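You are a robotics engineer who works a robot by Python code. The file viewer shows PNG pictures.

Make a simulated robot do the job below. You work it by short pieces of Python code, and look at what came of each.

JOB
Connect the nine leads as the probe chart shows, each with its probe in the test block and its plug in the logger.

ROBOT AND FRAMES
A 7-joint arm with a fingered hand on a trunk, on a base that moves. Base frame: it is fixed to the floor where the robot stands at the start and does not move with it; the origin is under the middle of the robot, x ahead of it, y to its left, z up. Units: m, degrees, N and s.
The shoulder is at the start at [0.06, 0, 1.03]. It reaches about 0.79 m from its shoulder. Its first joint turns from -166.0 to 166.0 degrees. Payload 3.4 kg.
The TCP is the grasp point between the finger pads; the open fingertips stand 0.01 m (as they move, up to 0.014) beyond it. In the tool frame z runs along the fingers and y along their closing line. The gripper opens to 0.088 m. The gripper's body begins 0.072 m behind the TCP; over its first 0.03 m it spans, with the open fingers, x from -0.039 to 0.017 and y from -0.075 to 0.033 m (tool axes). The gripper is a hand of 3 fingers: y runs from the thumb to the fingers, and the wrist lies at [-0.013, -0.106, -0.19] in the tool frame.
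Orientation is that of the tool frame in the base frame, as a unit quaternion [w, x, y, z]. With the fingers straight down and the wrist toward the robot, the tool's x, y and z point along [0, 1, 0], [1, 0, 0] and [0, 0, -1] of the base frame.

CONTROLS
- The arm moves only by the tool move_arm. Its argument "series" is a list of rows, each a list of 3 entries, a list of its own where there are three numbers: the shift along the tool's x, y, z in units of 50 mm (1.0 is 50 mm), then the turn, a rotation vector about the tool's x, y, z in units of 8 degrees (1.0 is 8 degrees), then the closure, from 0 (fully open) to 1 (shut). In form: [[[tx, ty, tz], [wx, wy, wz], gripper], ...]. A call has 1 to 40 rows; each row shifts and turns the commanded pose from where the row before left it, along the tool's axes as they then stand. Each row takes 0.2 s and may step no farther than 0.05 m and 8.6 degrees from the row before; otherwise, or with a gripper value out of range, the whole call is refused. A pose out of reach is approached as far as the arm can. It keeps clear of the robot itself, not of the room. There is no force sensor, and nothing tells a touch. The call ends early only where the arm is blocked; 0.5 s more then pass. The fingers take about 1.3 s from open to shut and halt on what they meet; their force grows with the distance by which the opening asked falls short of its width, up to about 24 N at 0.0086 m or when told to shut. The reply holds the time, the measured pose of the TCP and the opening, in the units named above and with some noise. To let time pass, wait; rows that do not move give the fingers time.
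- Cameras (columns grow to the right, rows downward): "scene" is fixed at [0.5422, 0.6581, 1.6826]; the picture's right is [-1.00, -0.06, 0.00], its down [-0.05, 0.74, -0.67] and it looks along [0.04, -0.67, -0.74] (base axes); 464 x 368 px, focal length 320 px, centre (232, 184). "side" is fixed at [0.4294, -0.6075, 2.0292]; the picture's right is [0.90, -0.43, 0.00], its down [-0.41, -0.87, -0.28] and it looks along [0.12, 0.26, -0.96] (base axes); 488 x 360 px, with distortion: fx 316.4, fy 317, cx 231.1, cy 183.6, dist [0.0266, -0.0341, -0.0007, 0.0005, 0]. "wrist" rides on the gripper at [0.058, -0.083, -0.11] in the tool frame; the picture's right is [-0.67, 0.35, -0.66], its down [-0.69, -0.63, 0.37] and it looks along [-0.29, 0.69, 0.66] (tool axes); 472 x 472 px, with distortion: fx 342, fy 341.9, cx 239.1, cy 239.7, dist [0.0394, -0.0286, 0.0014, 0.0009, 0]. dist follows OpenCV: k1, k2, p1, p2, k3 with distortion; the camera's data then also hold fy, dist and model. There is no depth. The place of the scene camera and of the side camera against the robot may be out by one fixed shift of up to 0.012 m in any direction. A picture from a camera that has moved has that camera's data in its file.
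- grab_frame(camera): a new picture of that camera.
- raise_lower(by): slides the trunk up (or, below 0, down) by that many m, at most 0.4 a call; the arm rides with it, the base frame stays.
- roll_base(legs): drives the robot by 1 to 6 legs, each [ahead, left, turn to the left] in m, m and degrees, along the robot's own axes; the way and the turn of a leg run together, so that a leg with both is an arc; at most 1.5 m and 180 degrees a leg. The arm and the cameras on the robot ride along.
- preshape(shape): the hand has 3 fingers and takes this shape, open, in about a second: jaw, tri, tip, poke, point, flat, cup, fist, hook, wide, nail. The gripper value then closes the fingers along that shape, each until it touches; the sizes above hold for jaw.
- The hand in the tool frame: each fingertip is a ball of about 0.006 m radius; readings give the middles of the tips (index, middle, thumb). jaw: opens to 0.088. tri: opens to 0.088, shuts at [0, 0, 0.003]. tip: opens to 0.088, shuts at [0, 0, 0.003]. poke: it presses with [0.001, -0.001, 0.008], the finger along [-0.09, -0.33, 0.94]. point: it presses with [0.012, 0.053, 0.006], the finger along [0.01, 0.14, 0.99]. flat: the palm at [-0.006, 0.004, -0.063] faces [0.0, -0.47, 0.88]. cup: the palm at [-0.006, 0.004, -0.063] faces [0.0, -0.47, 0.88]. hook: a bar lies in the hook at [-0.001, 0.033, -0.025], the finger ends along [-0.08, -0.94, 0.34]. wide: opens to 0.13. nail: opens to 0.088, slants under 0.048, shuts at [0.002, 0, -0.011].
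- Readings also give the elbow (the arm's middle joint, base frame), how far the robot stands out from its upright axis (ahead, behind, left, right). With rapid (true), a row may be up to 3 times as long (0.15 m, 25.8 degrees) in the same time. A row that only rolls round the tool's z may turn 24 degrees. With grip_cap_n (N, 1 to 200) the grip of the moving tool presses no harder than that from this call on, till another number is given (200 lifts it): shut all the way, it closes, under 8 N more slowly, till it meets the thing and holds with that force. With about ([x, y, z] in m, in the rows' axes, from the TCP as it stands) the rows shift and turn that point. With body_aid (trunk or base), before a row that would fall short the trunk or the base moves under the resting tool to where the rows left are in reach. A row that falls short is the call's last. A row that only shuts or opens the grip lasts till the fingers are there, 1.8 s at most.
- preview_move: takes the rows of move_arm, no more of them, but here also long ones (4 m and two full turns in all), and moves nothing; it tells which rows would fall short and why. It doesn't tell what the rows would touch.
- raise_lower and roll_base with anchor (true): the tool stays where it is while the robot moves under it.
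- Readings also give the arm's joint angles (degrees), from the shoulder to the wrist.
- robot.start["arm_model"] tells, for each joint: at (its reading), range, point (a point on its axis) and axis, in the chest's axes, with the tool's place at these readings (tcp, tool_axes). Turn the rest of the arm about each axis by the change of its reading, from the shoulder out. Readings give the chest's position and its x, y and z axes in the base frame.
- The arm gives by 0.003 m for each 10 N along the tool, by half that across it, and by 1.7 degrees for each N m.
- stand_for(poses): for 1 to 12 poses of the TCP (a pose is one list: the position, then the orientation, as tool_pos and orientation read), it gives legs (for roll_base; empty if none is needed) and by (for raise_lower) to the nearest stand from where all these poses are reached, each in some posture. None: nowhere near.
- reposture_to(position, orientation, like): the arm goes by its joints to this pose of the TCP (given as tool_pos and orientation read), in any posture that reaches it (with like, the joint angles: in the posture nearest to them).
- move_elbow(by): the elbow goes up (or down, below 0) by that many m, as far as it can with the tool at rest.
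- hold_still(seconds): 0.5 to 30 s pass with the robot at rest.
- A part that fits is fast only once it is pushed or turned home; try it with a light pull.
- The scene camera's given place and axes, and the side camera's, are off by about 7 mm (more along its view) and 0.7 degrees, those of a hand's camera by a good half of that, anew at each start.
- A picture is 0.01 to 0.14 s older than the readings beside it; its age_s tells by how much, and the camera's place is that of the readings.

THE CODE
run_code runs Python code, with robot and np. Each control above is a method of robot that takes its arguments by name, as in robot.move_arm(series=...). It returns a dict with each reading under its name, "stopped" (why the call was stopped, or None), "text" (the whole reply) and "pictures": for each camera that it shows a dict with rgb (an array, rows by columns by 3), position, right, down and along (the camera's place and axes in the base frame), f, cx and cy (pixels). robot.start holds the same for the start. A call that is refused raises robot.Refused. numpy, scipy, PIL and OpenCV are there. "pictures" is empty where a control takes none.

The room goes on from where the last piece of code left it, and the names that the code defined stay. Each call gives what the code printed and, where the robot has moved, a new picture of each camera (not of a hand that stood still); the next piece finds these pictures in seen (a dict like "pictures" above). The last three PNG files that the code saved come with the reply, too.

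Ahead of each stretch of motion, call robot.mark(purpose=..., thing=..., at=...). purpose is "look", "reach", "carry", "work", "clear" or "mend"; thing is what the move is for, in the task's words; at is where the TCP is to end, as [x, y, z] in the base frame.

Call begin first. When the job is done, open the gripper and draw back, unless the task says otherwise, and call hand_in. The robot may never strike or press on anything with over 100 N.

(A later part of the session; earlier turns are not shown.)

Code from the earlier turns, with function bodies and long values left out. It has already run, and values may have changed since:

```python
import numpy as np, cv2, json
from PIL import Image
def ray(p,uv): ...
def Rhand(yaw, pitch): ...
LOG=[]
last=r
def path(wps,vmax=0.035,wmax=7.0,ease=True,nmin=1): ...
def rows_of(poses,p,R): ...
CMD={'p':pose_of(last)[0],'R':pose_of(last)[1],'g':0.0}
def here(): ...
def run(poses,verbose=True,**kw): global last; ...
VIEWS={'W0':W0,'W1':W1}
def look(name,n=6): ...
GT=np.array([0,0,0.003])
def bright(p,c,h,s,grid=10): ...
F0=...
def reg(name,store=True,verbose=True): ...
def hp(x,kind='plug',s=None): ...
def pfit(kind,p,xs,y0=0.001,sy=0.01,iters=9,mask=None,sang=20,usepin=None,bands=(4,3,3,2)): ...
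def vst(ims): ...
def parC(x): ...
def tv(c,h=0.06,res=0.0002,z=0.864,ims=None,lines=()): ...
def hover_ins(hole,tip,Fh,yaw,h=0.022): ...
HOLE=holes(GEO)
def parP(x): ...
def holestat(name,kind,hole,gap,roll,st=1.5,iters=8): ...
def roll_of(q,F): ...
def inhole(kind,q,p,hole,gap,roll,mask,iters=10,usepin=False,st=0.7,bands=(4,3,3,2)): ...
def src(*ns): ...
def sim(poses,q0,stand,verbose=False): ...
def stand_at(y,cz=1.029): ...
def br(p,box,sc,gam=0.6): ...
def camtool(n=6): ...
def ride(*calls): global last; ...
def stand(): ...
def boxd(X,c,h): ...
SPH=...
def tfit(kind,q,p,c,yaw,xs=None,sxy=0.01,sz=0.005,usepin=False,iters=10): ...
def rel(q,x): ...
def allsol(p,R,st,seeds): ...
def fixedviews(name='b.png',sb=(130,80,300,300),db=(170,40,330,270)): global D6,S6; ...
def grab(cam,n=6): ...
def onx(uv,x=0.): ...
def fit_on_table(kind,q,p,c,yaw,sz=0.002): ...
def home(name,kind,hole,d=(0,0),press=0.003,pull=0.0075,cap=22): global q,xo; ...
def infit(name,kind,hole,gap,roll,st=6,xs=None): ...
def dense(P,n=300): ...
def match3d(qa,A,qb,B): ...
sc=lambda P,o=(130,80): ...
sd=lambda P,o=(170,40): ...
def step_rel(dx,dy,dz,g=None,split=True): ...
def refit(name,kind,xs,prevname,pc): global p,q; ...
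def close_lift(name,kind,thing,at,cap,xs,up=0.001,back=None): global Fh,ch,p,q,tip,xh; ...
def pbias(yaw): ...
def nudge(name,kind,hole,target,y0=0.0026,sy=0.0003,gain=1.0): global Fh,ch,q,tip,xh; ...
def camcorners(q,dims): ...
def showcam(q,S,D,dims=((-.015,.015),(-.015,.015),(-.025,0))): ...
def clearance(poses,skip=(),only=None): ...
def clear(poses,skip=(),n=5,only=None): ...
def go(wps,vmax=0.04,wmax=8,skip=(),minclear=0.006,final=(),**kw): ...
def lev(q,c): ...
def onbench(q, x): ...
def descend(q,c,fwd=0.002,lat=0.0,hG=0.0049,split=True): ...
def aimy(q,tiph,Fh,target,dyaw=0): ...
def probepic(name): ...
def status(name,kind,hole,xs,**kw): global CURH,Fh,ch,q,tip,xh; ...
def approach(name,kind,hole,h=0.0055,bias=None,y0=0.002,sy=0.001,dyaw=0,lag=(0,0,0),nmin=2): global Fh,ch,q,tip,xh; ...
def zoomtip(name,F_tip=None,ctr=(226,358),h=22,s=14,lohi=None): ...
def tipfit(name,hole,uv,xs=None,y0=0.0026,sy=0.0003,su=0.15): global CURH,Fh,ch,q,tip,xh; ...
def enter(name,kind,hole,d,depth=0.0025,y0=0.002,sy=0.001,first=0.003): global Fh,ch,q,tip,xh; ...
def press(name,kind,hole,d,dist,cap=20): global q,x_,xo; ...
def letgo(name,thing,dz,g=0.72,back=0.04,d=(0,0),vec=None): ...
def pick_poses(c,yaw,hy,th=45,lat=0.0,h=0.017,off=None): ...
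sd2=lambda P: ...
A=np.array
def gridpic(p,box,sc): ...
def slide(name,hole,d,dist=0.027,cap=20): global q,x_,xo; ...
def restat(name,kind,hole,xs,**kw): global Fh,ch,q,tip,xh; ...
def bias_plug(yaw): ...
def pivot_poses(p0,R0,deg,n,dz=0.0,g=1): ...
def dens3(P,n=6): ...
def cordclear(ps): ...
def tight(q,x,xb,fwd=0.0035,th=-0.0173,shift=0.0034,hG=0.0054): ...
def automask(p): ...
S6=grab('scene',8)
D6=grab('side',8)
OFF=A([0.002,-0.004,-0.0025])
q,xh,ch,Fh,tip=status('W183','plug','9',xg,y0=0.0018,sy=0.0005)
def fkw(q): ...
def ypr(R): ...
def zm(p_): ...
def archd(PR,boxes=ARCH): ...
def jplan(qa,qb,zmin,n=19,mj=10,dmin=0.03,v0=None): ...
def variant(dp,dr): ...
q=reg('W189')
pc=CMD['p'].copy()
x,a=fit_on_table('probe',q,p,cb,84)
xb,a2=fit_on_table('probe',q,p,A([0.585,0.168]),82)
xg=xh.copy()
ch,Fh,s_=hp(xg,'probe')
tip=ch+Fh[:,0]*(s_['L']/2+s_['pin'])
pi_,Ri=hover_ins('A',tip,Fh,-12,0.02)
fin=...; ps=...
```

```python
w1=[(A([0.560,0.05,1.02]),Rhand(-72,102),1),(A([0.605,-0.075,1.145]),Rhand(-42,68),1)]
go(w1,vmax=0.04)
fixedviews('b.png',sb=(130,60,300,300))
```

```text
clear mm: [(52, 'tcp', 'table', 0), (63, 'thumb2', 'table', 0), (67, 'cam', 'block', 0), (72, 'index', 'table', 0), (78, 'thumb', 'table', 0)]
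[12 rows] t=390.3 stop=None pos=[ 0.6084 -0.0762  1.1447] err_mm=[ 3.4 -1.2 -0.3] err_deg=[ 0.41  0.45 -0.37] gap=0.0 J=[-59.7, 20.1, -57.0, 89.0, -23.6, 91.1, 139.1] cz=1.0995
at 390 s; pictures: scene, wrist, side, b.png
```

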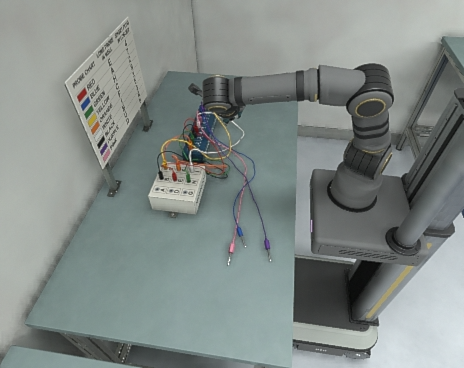

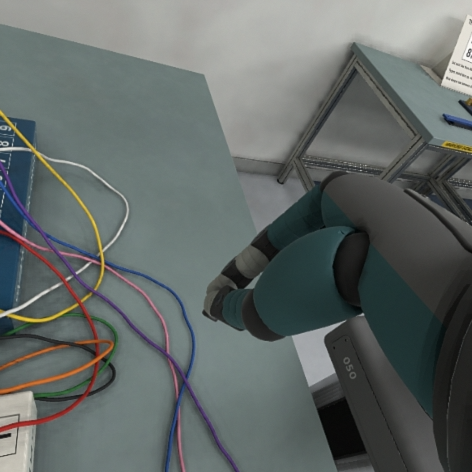

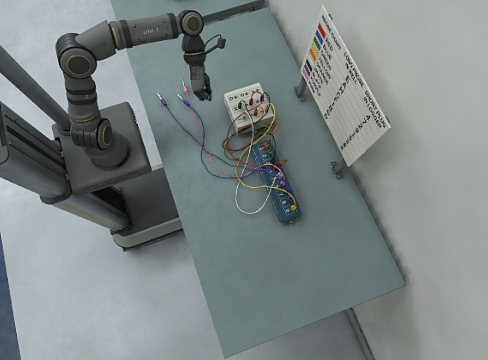

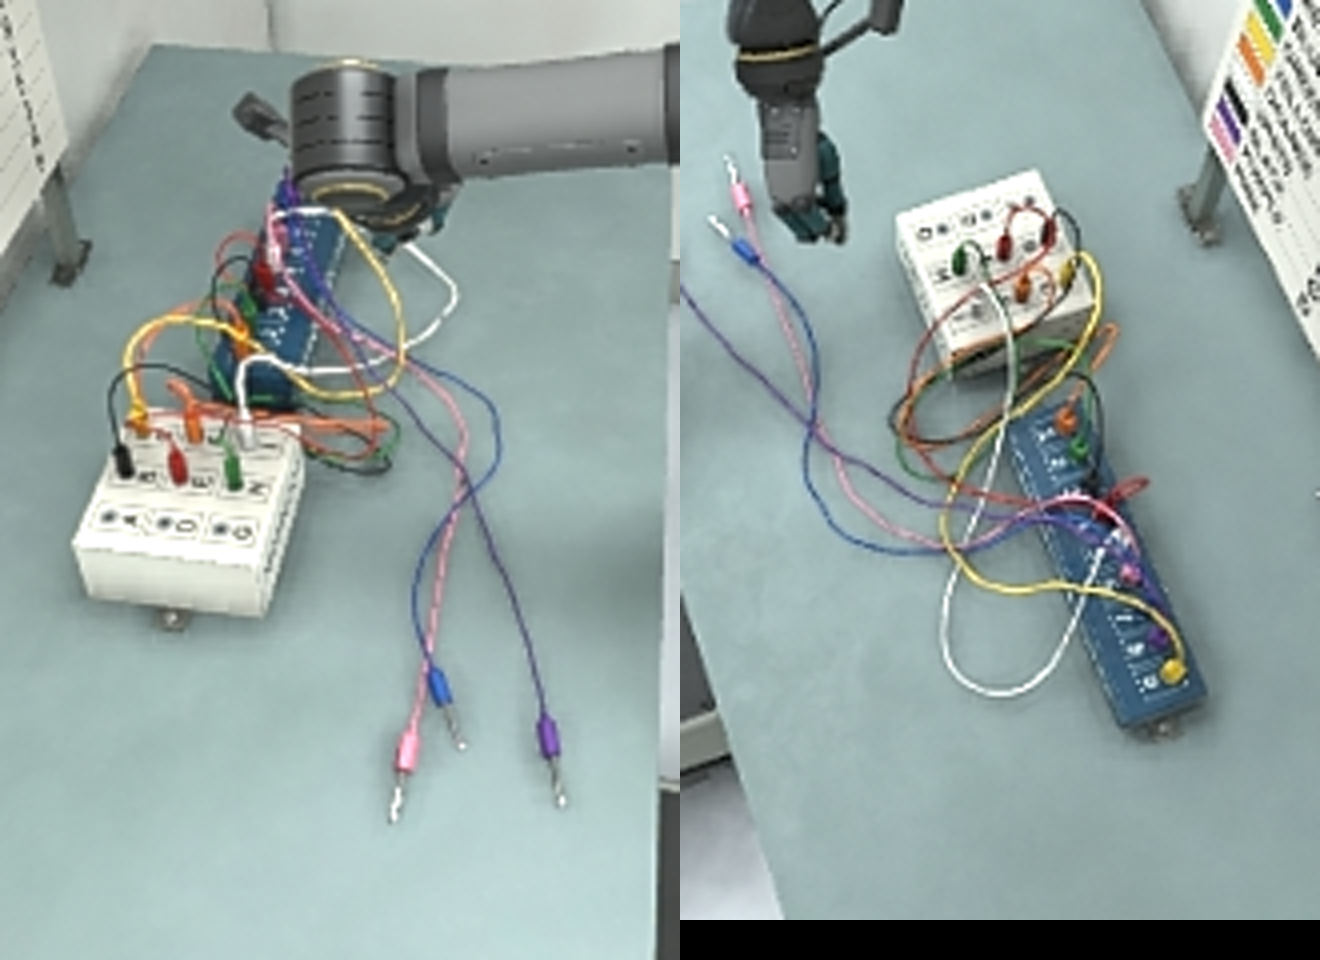

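```python
cand=[]
for k,v in VIEWS.items():
    if 'cmd' not in v: continue
    pp,RR=v['cmd'][:2]
    if 0.895<pp[2]<0.925 and RR[2,0]<-0.4: cand.append(k)
print(cand)
ims=[]
for k in cand:
    a=bright(VIEWS[k],(218,310),50,2).copy(); cv2.putText(a,k,(4,192),0,0.6,(255,0,255),2); ims.append(a)
while len(ims)%7: ims.append(np.zeros_like(ims[0]))
Image.fromarray(np.vstack([np.hstack(ims[i:i+7]) for i in range(0,len(ims),7)])).save('a.png')
Image.fromarray(tv((0.54,0.11),0.11,0.0003,0.866,ims=(S6,D6))).save('b.png')
```

```text
['W3', 'W6', 'W10', 'W26', 'W48', 'W62', 'W78', 'W92', 'W102', 'W118', 'W118b', 'W127', 'W137', 'W148', 'W157', 'W165', 'W173', 'W182', 'W191']
at 390 s; pictures: a.png, b.png
```

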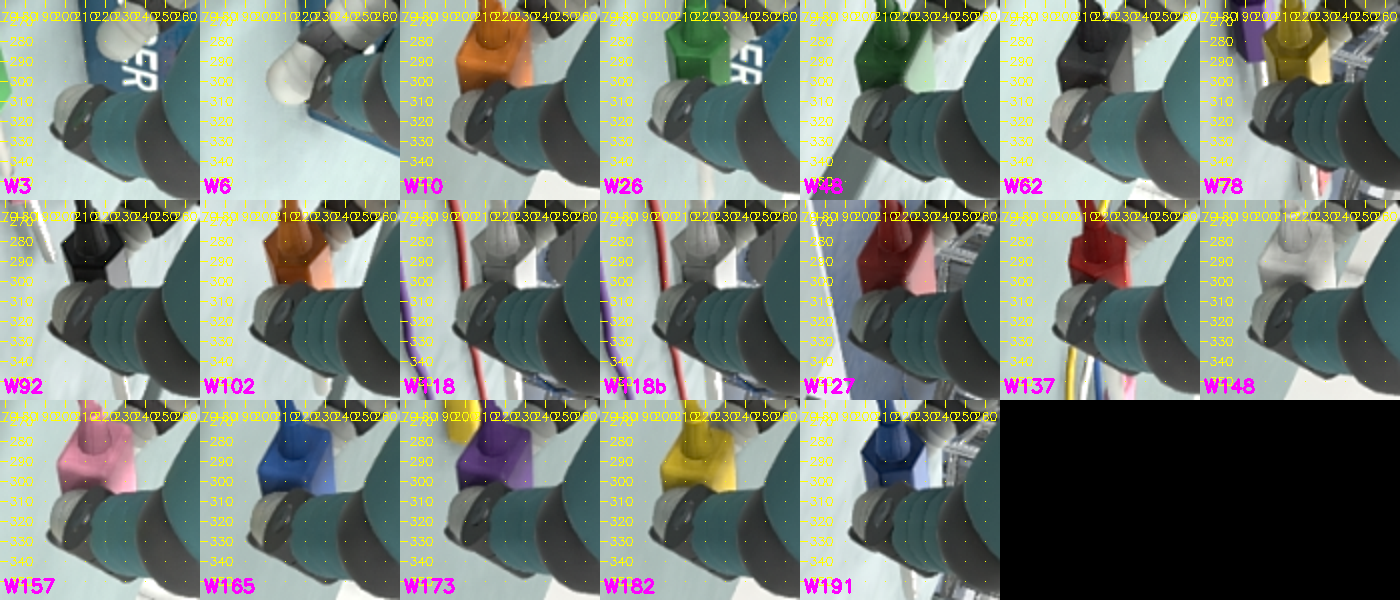

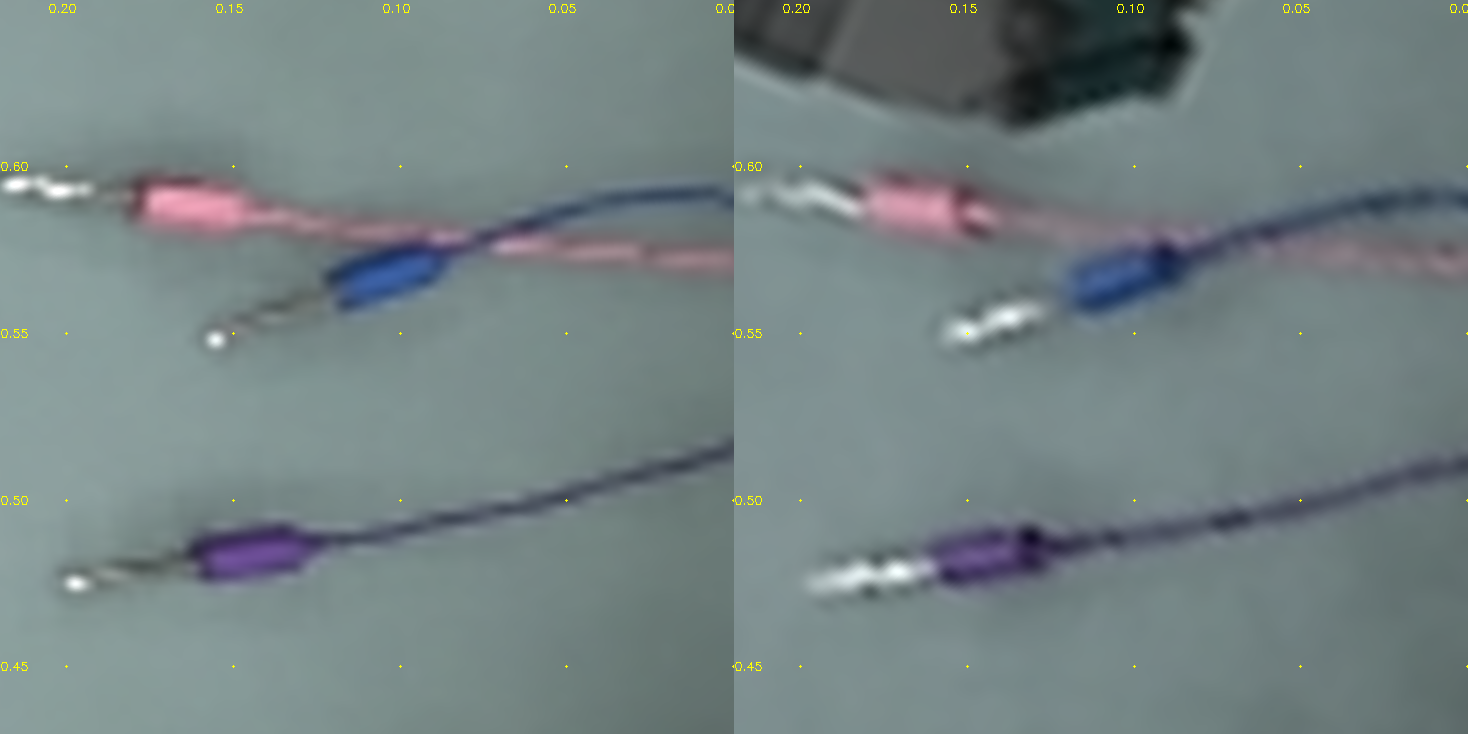

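```python
import io,contextlib
def bestfit(k):
    p_=VIEWS[k]; best=None
    for r in (-22,0,22):
        with contextlib.redirect_stdout(io.StringIO()):
            r_=pfit('probe',p_,A([0.0045,0.0026,-0.0005,r,0,0]),y0=0.0023)
        e=float(np.sqrt(np.mean(r_[4].resid(r_[4].basis(*hp(r_[0],'probe')))**2)))
        if best is None or e<best[0]: best=(e,r_[0])
    return best
ims=[]
for k in ['W26','W27','W78','W79','W92','W93','W102','W103','W118','W119','W137','W138','W191']:
    if k not in VIEWS: continue
    e,x_=bestfit(k); print(k,VIEWS[k]['cmd'][0].round(3),ypr(VIEWS[k]['cmd'][1]),(x_[:3]*1000).round(1),x_[3:].round(1),round(e,2),VIEWS[k].get('thumb'))
    a=bright(VIEWS[k],(216,295),32,4).copy(); cv2.putText(a,k,(4,250),0,0.7,(255,0,255),2); ims.append(a)
while len(ims)%6: ims.append(np.zeros_like(ims[0]))
Image.fromarray(np.vstack([np.hstack(ims[i:i+6]) for i in range(0,len(ims),6)])).save('a.png')
```

```text
W26 [ 0.625 -0.365  0.904] (85, 135, 0) [ 1.9  2.6 -1. ] [15.2 -0.2 -1.9] 1.19 (array([ 0, -3]), 0.89)
W27 [ 0.739 -0.04   1.006] (-15, 46, 1) [1.2 0.8 0.1] [20.5 -3.5 -0.6] 1.67 (array([ 1, -3]), 0.91)
W78 [0.524 0.168 0.908] (-95, 135, 0) [ 0.7  1.1 -0.4] [12.6 -1.5 -0.8] 1.69 (array([ 0, -2]), 0.85)
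W79 [ 0.822 -0.094  1.009] (0, 44, 1) [ 1.   1.3 -0.3] [22.8 -2.6 -1.5] 1.58 (array([ 1, -5]), 0.94)
W92 [0.613 0.17  0.909] (-104, 132, 0) [ 2.6  1.1 -0.1] [14.8 -3.5  1.6] 1.46 (array([-1, -1]), 0.84)
W93 [ 0.825 -0.047  1.012] (12, 40, -1) [ 2.6  1.5 -0.6] [-20.   -2.8   1.1] 1.32 (array([-3, -3]), 0.95)
W102 [0.648 0.168 0.908] (-119, 134, 0) [ 2.9  2.3 -0.1] [14.4 -2.3  3.1] 1.54 (array([0, 0]), 0.87)
W103 [ 0.773 -0.091  1.012] (14, 40, 1) [ 3.2  2.4 -1.5] [22.4 -5.2 -0.8] 1.52 (array([-1, -2]), 0.96)
W118 [ 0.477 -0.045  0.909] (-95, 135, 0) [-4.1 -3.5  2.9] [17.1  1.   1.5] 1.85 (array([1, 0]), 0.85)
W119 [ 0.73  -0.085  1.014] (10, 40, -1) [ 8.1  5.4 -2.3] [18.4 -2.1 -0.9] 1.73 (array([ 2, -1]), 0.95)
W137 [ 0.399 -0.345  0.91 ] (99, 135, 0) [ 6.2  2.2 -0.3] [-18.7  -1.5  -0.2] 1.52 (array([1, 0]), 0.85)
W138 [ 0.78  -0.042  1.017] (19, 40, 0) [ 5.2  1.6 -0.9] [ 7.8 -0.8 -1. ] 2.27 (array([ 1, -1]), 0.96)
W191 [0.55  0.135 0.91 ] (-96, 135, 0) [ 4.2  1.5 -0.9] [ 2.2 -0.7  1.4] 1.48 (array([0, 1]), 0.85)
at 390 s; pictures: a.png
```

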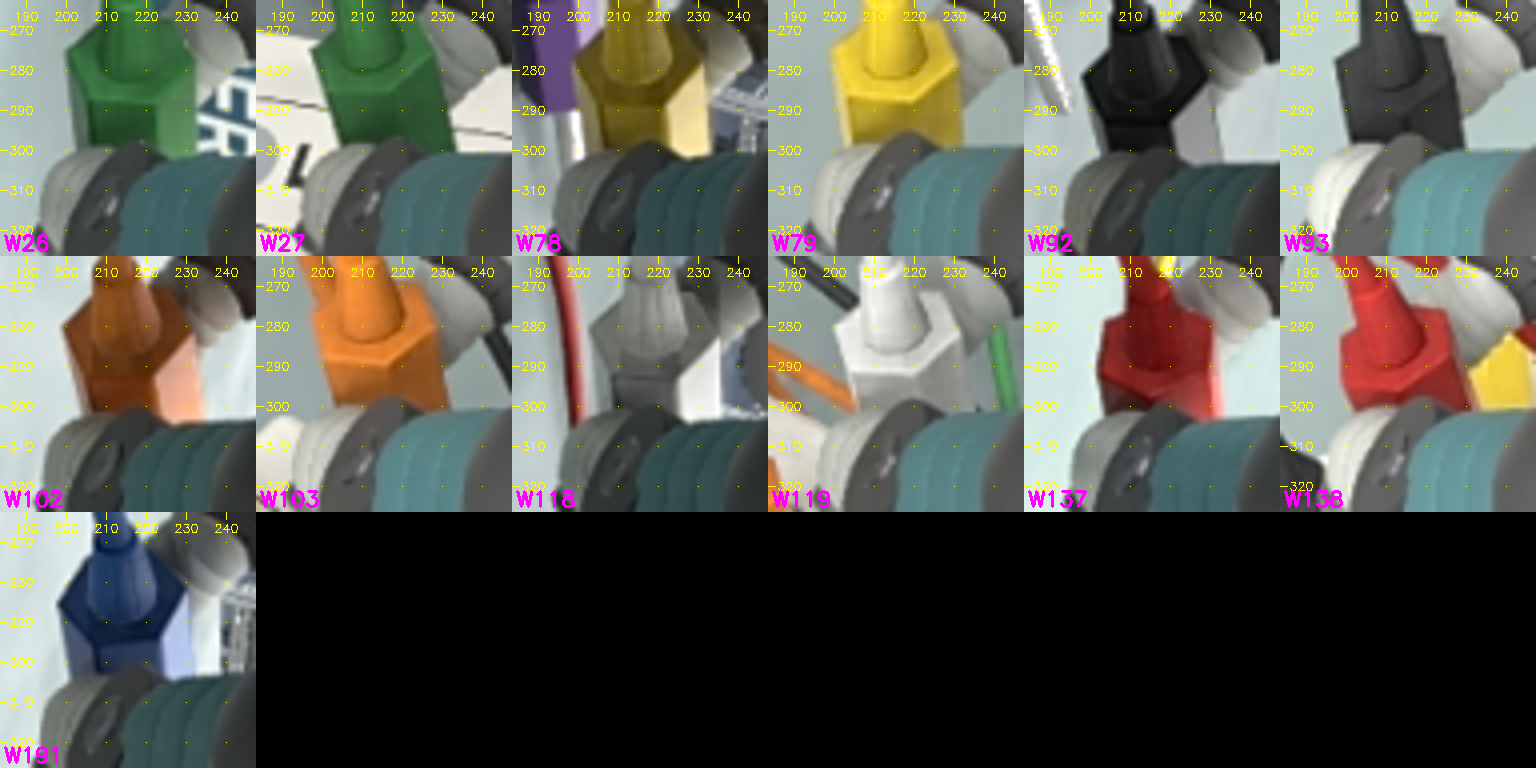

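```python
for k in ['W26','W78','W92','W102','W118','W137','W191']:
    pc_=VIEWS[k]['cmd'][0]; i=[j for j,l in enumerate(LOG) if np.allclose(l[0],pc_,atol=1e-6)][0]
    print('==',k)
    for j in range(i-3,i+2):
        if j>=len(LOG): continue
        pp,RR,r=LOG[j]; e=A(r['tool_pos'])-pp; y=RR[:,1]; xx=np.cross(y,[0,0,1.]); ft=A(r['fingertips'])*1000
        print(r['time'],pp.round(4),'err f,l,z',(A([e@xx,e@y,e[2]])*1000).round(1),'gap',r['finger_gap'],'idx',(F0.T@(ft[0]-GT*1000)).round(1),'thb',(F0.T@(ft[2]-GT*1000)).round(1))
```

```text
== W26
42.9 [ 0.6266 -0.3696  0.8881] err f,l,z [-0.2 -1.7 -0.2] gap 0.0238 idx [-0.3 16.4 -0.3] thb [ -1.  -17.6   0.7]
44.0 [ 0.6252 -0.3729  0.8647] err f,l,z [1.7 1.2 3.6] gap 0.0239 idx [-0.3 16.4 -0.3] thb [  0.7 -18.3   1.6]
45.0 [ 0.6252 -0.3729  0.8659] err f,l,z [1.4 1.7 2.6] gap 0.0152 idx [ 0.8 10.1  0.4] thb [ -1.5 -10.3   1.6]
46.2 [ 0.6252 -0.3649  0.9039] err f,l,z [ 2.4  1.1 -0.1] gap 0.0137 idx [ 0.8 10.1  0.4] thb [ -1.3 -10.3   0.1]
51.8 [ 0.7388 -0.04    1.006 ] err f,l,z [-0.7  0.9 -1.9] gap 0.0114 idx [ 0.8 10.1  0.4] thb [ -1.8 -10.2   0.1]
== W78
140.5 [0.5259 0.181  0.8741] err f,l,z [ 0.  -4.2  0.8] gap 0.0186 idx [ 0.5 14.3  0.2] thb [ -0.6 -16.2   0.6]
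141.1 [0.525  0.1803 0.866 ] err f,l,z [-1.  -3.5  2.4] gap 0.0186 idx [ 0.5 14.3  0.2] thb [ -0.3 -16.1   2.1]
142.5 [0.525  0.1803 0.867 ] err f,l,z [-1.6 -2.8  2.5] gap 0.0163 idx [-0.1 10.4  0.5] thb [-1.6 -9.6  1.2]
143.7 [0.524  0.1683 0.908 ] err f,l,z [-0.4 -2.6  0.4] gap 0.0104 idx [-0.1 11.  -1.3] thb [ -1.3 -11.1   1. ]
148.9 [ 0.8224 -0.0943  1.0093] err f,l,z [-6.6  0.7 -2.3] gap 0.0103 idx [ 0.6 11.1 -0.4] thb [ -1.3 -10.5   0.1]
== W92
164.7 [0.618  0.1693 0.8847] err f,l,z [ 1.4 -2.2 -0. ] gap 0.0196 idx [ 0.5 16.8 -0.6] thb [ -0.1 -16.9   0.3]
165.7 [0.6165 0.1697 0.8667] err f,l,z [ 2.2 -2.8  2.6] gap 0.0196 idx [ 0.5 16.8 -0.6] thb [  1.4 -16.5   1.3]
167.0 [0.6165 0.1697 0.8662] err f,l,z [ 2.1 -2.6  2.7] gap 0.0159 idx [-0.6  9.9  0.1] thb [ -1.4 -11.3   1.1]
168.2 [0.6129 0.1697 0.9087] err f,l,z [ 1.3 -5.2  0.4] gap 0.0133 idx [-0.1  9.6  0.1] thb [ -1.9 -12.4   0.4]
174.0 [ 0.8255 -0.0473  1.0119] err f,l,z [-4.8  0.5  0.4] gap 0.012 idx [-0.1  9.6  0.1] thb [ -1.6 -11.   -0.5]
== W102
186.5 [0.6539 0.1683 0.8842] err f,l,z [ 2.8 -3.9  0.3] gap 0.0223 idx [-0.1 16.8  0. ] thb [ -0.4 -17.6   1. ]
187.5 [0.6539 0.1712 0.8663] err f,l,z [ 3.  -2.9  1.6] gap 0.0218 idx [-0.1 16.8  0. ] thb [  0.4 -17.5   1.9]
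188.8 [0.6539 0.1712 0.8668] err f,l,z [ 2.6 -2.9  1.3] gap 0.0135 idx [-1.1 10.1 -0.4] thb [  0.4 -10.7   0.6]
190.0 [0.6479 0.1676 0.9083] err f,l,z [ 0.8 -2.2 -0.9] gap 0.0138 idx [-1.1 10.1 -0.4] thb [ -0.9 -12.4   0.6]
195.5 [ 0.7734 -0.0906  1.0121] err f,l,z [-0.5  2.1 -0.9] gap 0.0108 idx [-1.1 10.1 -0.4] thb [ -1.7 -11.1  -0.4]
== W118
223.7 [ 0.4794 -0.0323  0.8851] err f,l,z [ 1.4 -2.8 -0.1] gap 0.0193 idx [ 0.1 16.4 -0.1] thb [ -0.1 -17.2  -0.8]
224.5 [ 0.4783 -0.0332  0.8667] err f,l,z [-1.1 -1.   1.8] gap 0.0193 idx [ 0.1 16.4 -0.1] thb [  0.7 -17.3   0.7]
225.7 [ 0.4783 -0.0332  0.8677] err f,l,z [-1.1 -1.4  0.8] gap 0.0153 idx [-1.2 11.4 -0.9] thb [ -0.8 -10.6   0.6]
226.9 [ 0.4773 -0.0451  0.9087] err f,l,z [-1.  -2.7 -0.1] gap 0.0154 idx [ 0.6 11.5 -0.1] thb [ -0.8 -10.6   0.6]
231.7 [ 0.7298 -0.0853  1.0137] err f,l,z [-3.6  1.3 -0.2] gap 0.0131 idx [-0.9  9.6  0.2] thb [  0.1 -10.6   1.2]
== W137
265.4 [ 0.4004 -0.358   0.8851] err f,l,z [-0.4  0.6 -1.8] gap 0.0203 idx [ 0.2 15.9  0.1] thb [  0.  -17.6   0. ]
266.3 [ 0.4012 -0.3569  0.8685] err f,l,z [ 0.3 -0.2  0.6] gap 0.02 idx [ 0.2 15.9  0.1] thb [  0.  -17.6   0. ]
267.3 [ 0.4012 -0.3569  0.8682] err f,l,z [-0.9  1.9 -0.2] gap 0.0166 idx [-0.8 12.4  1. ] thb [-1.3 -9.9  1.8]
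268.4 [ 0.3994 -0.3451  0.9105] err f,l,z [-1.1  1.9 -1.8] gap 0.0136 idx [-0.1 10.8  0.2] thb [ -0.9 -11.7   0.6]
274.3 [ 0.7797 -0.0423  1.0173] err f,l,z [-3.7  2.6  0.3] gap 0.0107 idx [-0.1 10.8  0.2] thb [ -0.9 -11.7   0.6]
== W191
384.4 [0.5563 0.1434 0.8861] err f,l,z [ 0.9 -4.3 -1.8] gap 0.0175 idx [ 0.5 15.9 -0.6] thb [ -0.1 -15.8  -0.2]
385.3 [0.5516 0.1474 0.8676] err f,l,z [-0.  -5.1  2.5] gap 0.0175 idx [ 0.5 15.9 -0.6] thb [ -0.1 -15.8  -0.2]
386.2 [0.5516 0.1474 0.8681] err f,l,z [ 0.7 -3.6  1.4] gap 0.0152 idx [-1.4 12.   0.3] thb [ -0.9 -11.8   0.8]
387.3 [0.5504 0.1354 0.9096] err f,l,z [ 0.2 -3.2  2.2] gap 0.0148 idx [-1.3 11.6  0.7] thb [ -0.9 -11.8   0.8]
390.3 [ 0.605 -0.075  1.145] err f,l,z [-3.3 -1.4 -0.3] gap 0.0 idx [-0.4  2.5 -0.9] thb [-0.3 -4.1  2. ]
at 390 s; pictures: none, as the robot has not moved
```

```python
cb=A([0.5645,0.107]); yb=110
OFF[:]=[0.004,0.000,0.000]
cp=cb+0.026*A([np.cos(np.radians(yb)),np.sin(np.radians(yb))])
ph,pg,Rg=pick_poses(cp,98,98,h=0.019)
wps=[(A([0.56,0.05,1.02]),Rhand(-68,102),0.82),(ph+[0,-0.006,0.03],Rg,0.80),(ph,Rg,0.80)]
robot.mark(purpose='mend',thing='blue lead probe',at=list(pg))
go(wps,vmax=0.045,final=[(pg,Rg,0.8)])
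p=look('W192',10); q=reg('W192'); pc=CMD['p'].copy()
x,a=fit_on_table('probe',q,p,cb,yb); print(x,lev(q,x)[0]*1000)
Image.fromarray(vst([a,bright(p,(190,300),90,5)])).save('a.png')
```

```text
clear mm: [(18, 'tcp', 'table', 11), (25, 'cam', 'block', 11), (29, 'thumb2', 'table', 11), (37, 'index', 'table', 11), (42, 'thumb', 'table', 11)]
clear mm: [(10, 'thumb2', 'table', 0), (18, 'index', 'table', 0), (23, 'thumb', 'table', 0), (26, 'cam', 'block', 0), (29, 'mid2', 'table', 0)]
[12 rows] t=393.3 stop=None pos=[0.5578 0.1251 0.8893] err_mm=[5.2 0.7 3.2] err_deg=[ 0.68  0.53 -0.25] gap=0.018 J=[-30.1, 55.7, -30.9, 86.9, 49.2, 102.2, 133.2] cz=1.0998
W192 cam in tool [ 0.0583 -0.0847 -0.1099] rot diff [ 0.02 -0.1   0.18]
W192 no features; tp-cmd [7.  0.8 2.5]
edge [  0.5623   0.1093   0.8634 109.3139] 0.43 122  photo [  0.5636   0.108    0.8641 109.7967] sd [0.0002 0.0002 0.0002 0.105 ] rms 1.49
[  0.5636   0.108    0.8641 109.7967] [-19.7131  -1.7316 -22.4078]
at 393 s; pictures: scene, wrist, side, a.png
```

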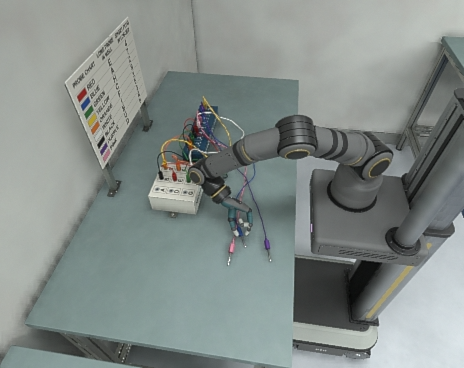

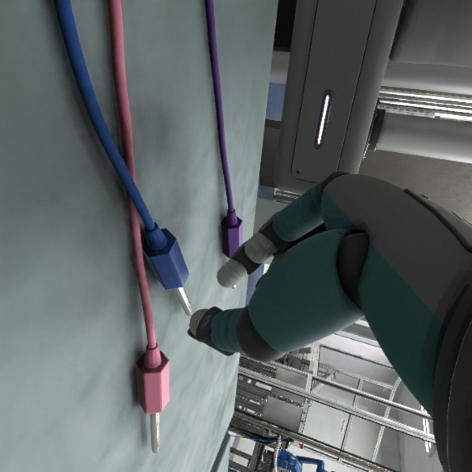

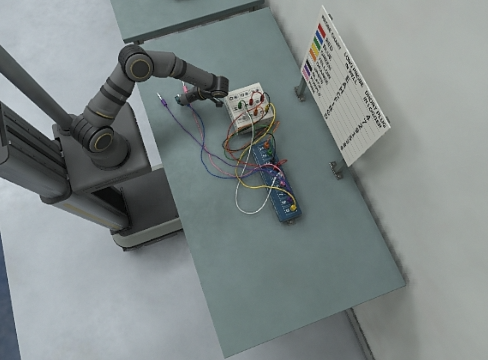

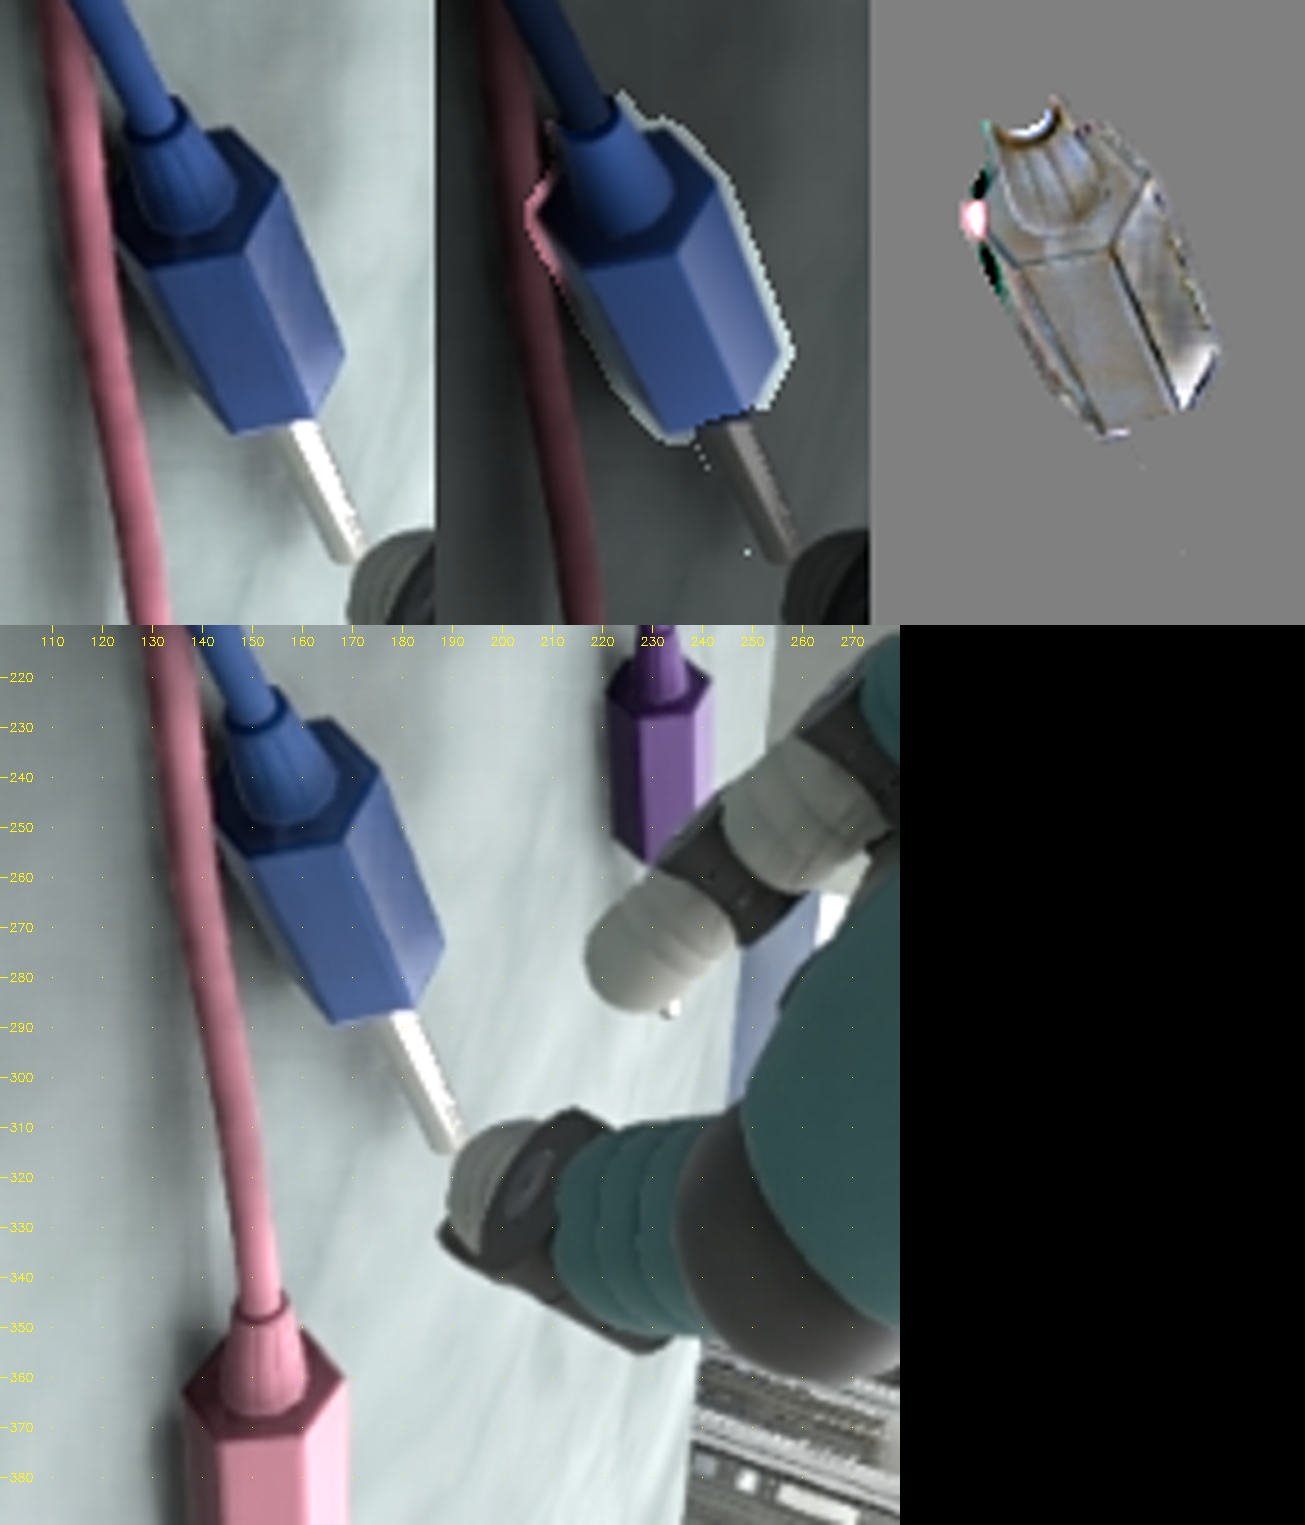

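```python
def bp(q,uv,z):
    d=ray(q,np.atleast_2d(uv)); return q['position']+d*((z-q['position'][2])/d[:,2])[:,None]
zt=x[2]-0.0065
pk=bp(q,A([[133,215],[137,245],[141,275],[146,305],[151,335],[152.5,346]]),zt+0.0028)
ax=A([np.cos(np.radians(x[3])),np.sin(np.radians(x[3])),0]); ay=np.cross([0,0,1.],ax)
for P_ in pk: print(P_.round(4),'along',round((P_-x[:3])@ax*1000,1),'lat',round((P_-x[:3])@ay*1000,1))
xb,a2=fit_on_table('probe',q,p,A([0.585,0.168]),82); print(xb)
```

```text
[0.5762 0.0789 0.8604] along -31.7 lat -2.0
[0.5766 0.0921 0.8604] along -19.4 lat -6.8
[0.5771 0.1069 0.8604] along -5.6 lat -12.3
[0.5769 0.1244 0.8604] along 10.9 lat -18.0
[0.5766 0.1445 0.8604] along 30.0 lat -24.5
[0.5767 0.1524 0.8604] along 37.4 lat -27.3
edge [ 0.5851  0.1675  0.8643 82.4983] 0.22 143  photo [ 0.5854  0.167   0.8646 82.6331] sd [0.0002 0.0004 0.0002 0.1338] rms 1.33
[ 0.5854  0.167   0.8646 82.6331]
at 393 s; pictures: none, as the robot has not moved
```

```python
xpin=np.r_[x[:3]+ax*0.024,x[3]]
descend(q,xpin,fwd=0.0,lat=-0.0015,hG=0.0055)
p0,R0,g=here()
run([(p0,R0,0.9),(p0,R0,1.0)],grip_cap_n=5)
p=look('W193',8); q=reg('W193',verbose=False)
Image.fromarray(bright(p,(200,300),80,6)).save('a.png')
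```

```text
end relative to pinch [  3.8   3.3 -22.4]
step [-5.3  3.1  0. ] -23.4
clear mm: [(5, 'thumb2', 'table', 1), (14, 'index', 'table', 1)]
[2 rows] t=394.1 stop=None pos=[0.5518 0.1289 0.868 ] err_mm=[4.5 1.4 5.3] err_deg=[ 0.78  0.64 -0.29] gap=0.0185 J=[-29.7, 58.5, -29.7, 87.0, 50.1, 99.9, 131.7] cz=1.1003
[2 rows] t=395.4 stop=None pos=[0.5513 0.129  0.8678] err_mm=[4.  1.5 5.1] err_deg=[ 0.62  0.85 -0.21] gap=0.0153 J=[-29.9, 58.3, -29.7, 87.3, 50.0, 99.9, 131.9] cz=1.0999
W193 cam in tool [ 0.0579 -0.0826 -0.1121] rot diff [-0.05 -0.04  0.03]
at 395 s; pictures: scene, wrist, side, a.png
```

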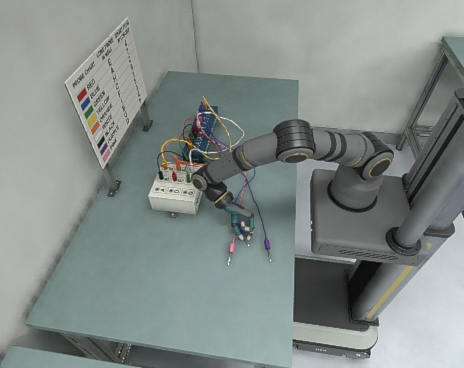

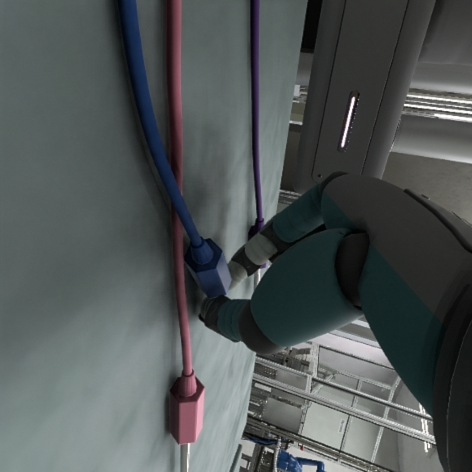

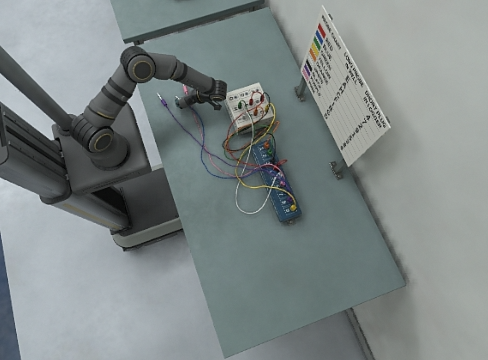

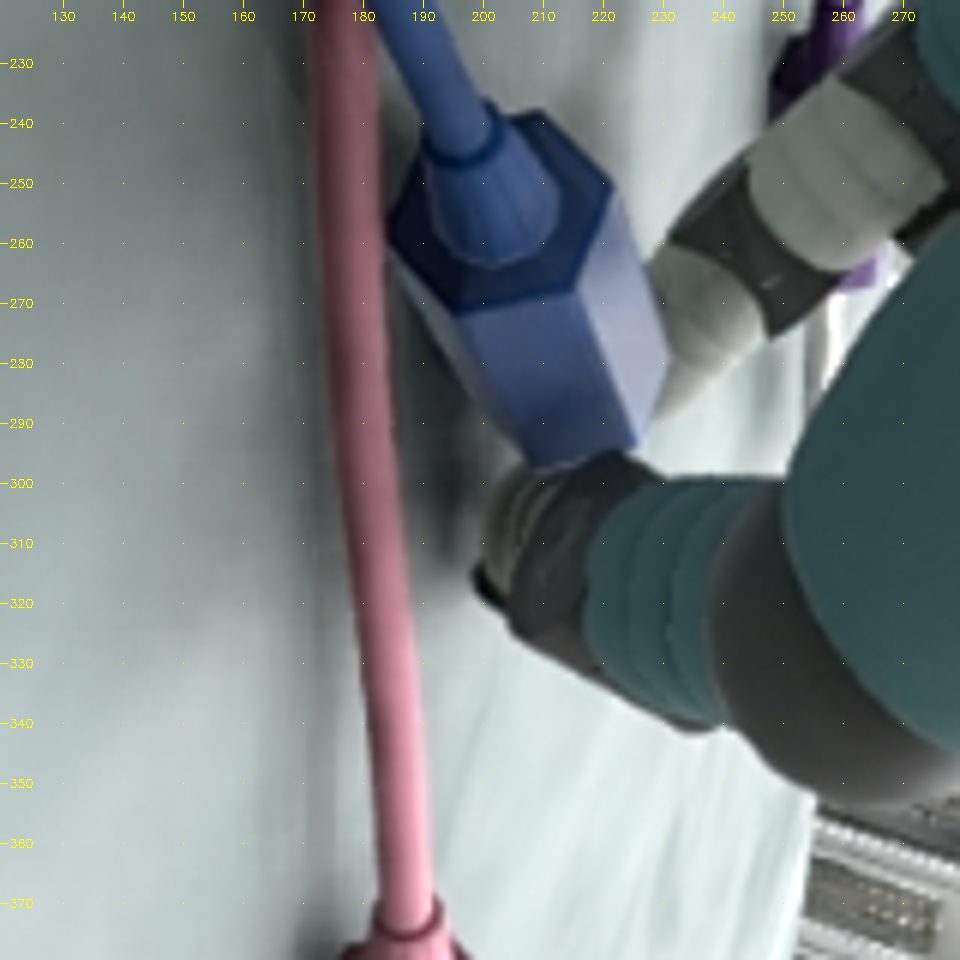

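```python
print(last['fingertips']); r=robot.grab_frame(camera='wrist'); print(r.get('finger_gap'),r.get('fingertips'))
p0,R0,g=here()
run([(p0+[0,0,0.002],R0,1.0),(p0+[0,0,0.002],R0,1.0)],grip_cap_n=8); print(last['fingertips'])
p=look('W194',8); q=reg('W194',verbose=False)
Image.fromarray(bright(p,(200,300),80,6)).save('a.png')
```

```text
[[-0.0004, 0.0139, 0.003], [-0.0073, -0.0024, -0.0467], [0.0004, -0.0076, 0.0005]]
None None
[2 rows] t=396.2 stop=None pos=[0.5504 0.1286 0.8688] err_mm=[3.1 1.1 4.1] err_deg=[ 0.56  0.71 -0.09] gap=0.0122 J=[-30.0, 58.1, -29.7, 87.6, 49.9, 99.8, 131.9] cz=1.0999
[[0.0001, 0.0111, 0.0027], [-0.0069, -0.0018, -0.0492], [0.0013, -0.0041, -0.0003]]
W194 cam in tool [ 0.0609 -0.0831 -0.1103] rot diff [-0.04  0.14  0.  ]
at 396 s; pictures: scene, wrist, side, a.png
```

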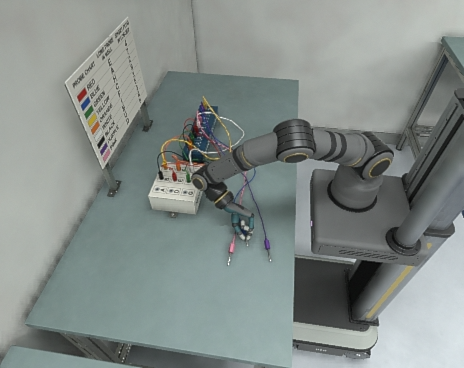

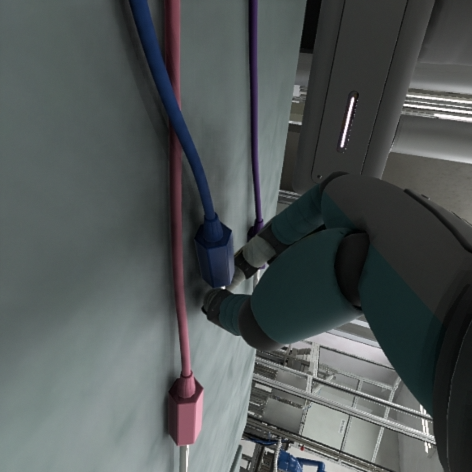

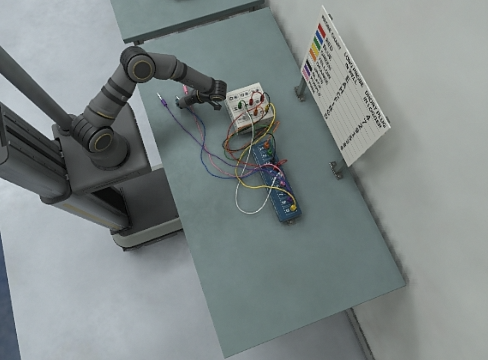

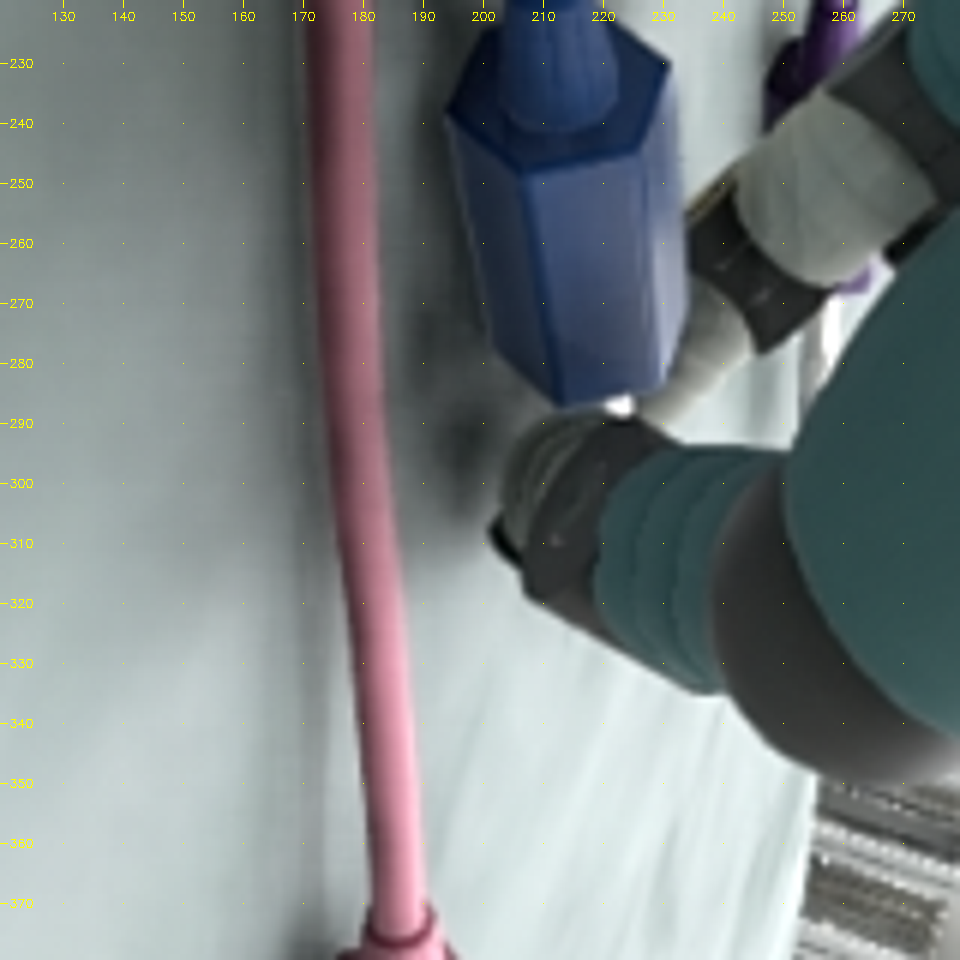

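```python
p0,R0,g=here(); d=A([-0.011,0.020,0.0])
robot.mark(purpose='mend',thing='blue lead probe',at=list(p0+d))
run([(p0+d*0.25+[0,0,0.0012],R0,1),(p0+d*0.7+[0,0,0.0015],R0,1),(p0+d+[0,0,0.0015],R0,1),(p0+d+[0,0,0.0015],R0,0.77)])
p=look('W195',10); q=reg('W195',verbose=False); pc=CMD['p'].copy()
r0_,xx,yy=lev(q,np.zeros(4)); c0=q['tp']+q['tR']@GT-xx*0.024
x,a=fit_on_table('probe',q,p,c0[:2],98); print(x,lev(q,x)[0]*1000)
Image.fromarray(vst([a,bright(p,(200,290),90,5)])).save('a.png')
```

```text
[4 rows] t=398.2 stop=None pos=[0.5405 0.1473 0.8686] err_mm=[ 4.2 -0.2  2.4] err_deg=[ 0.43  0.4  -0.21] gap=0.02 J=[-32.6, 56.0, -28.9, 90.9, 51.0, 97.3, 132.8] cz=1.0986
W195 cam in tool [ 0.0575 -0.0838 -0.1094] rot diff [-0.03  0.06  0.02]
edge [  0.5422   0.1244   0.8654 102.6237] 0.2 130  photo [  0.5442   0.1226   0.8661 102.7259] sd [0.0003 0.0002 0.0001 0.142 ] rms 1.37
[  0.5442   0.1226   0.8661 102.7259] [-27.9647   0.454   -0.5199]
at 398 s; pictures: scene, wrist, side, a.png
```

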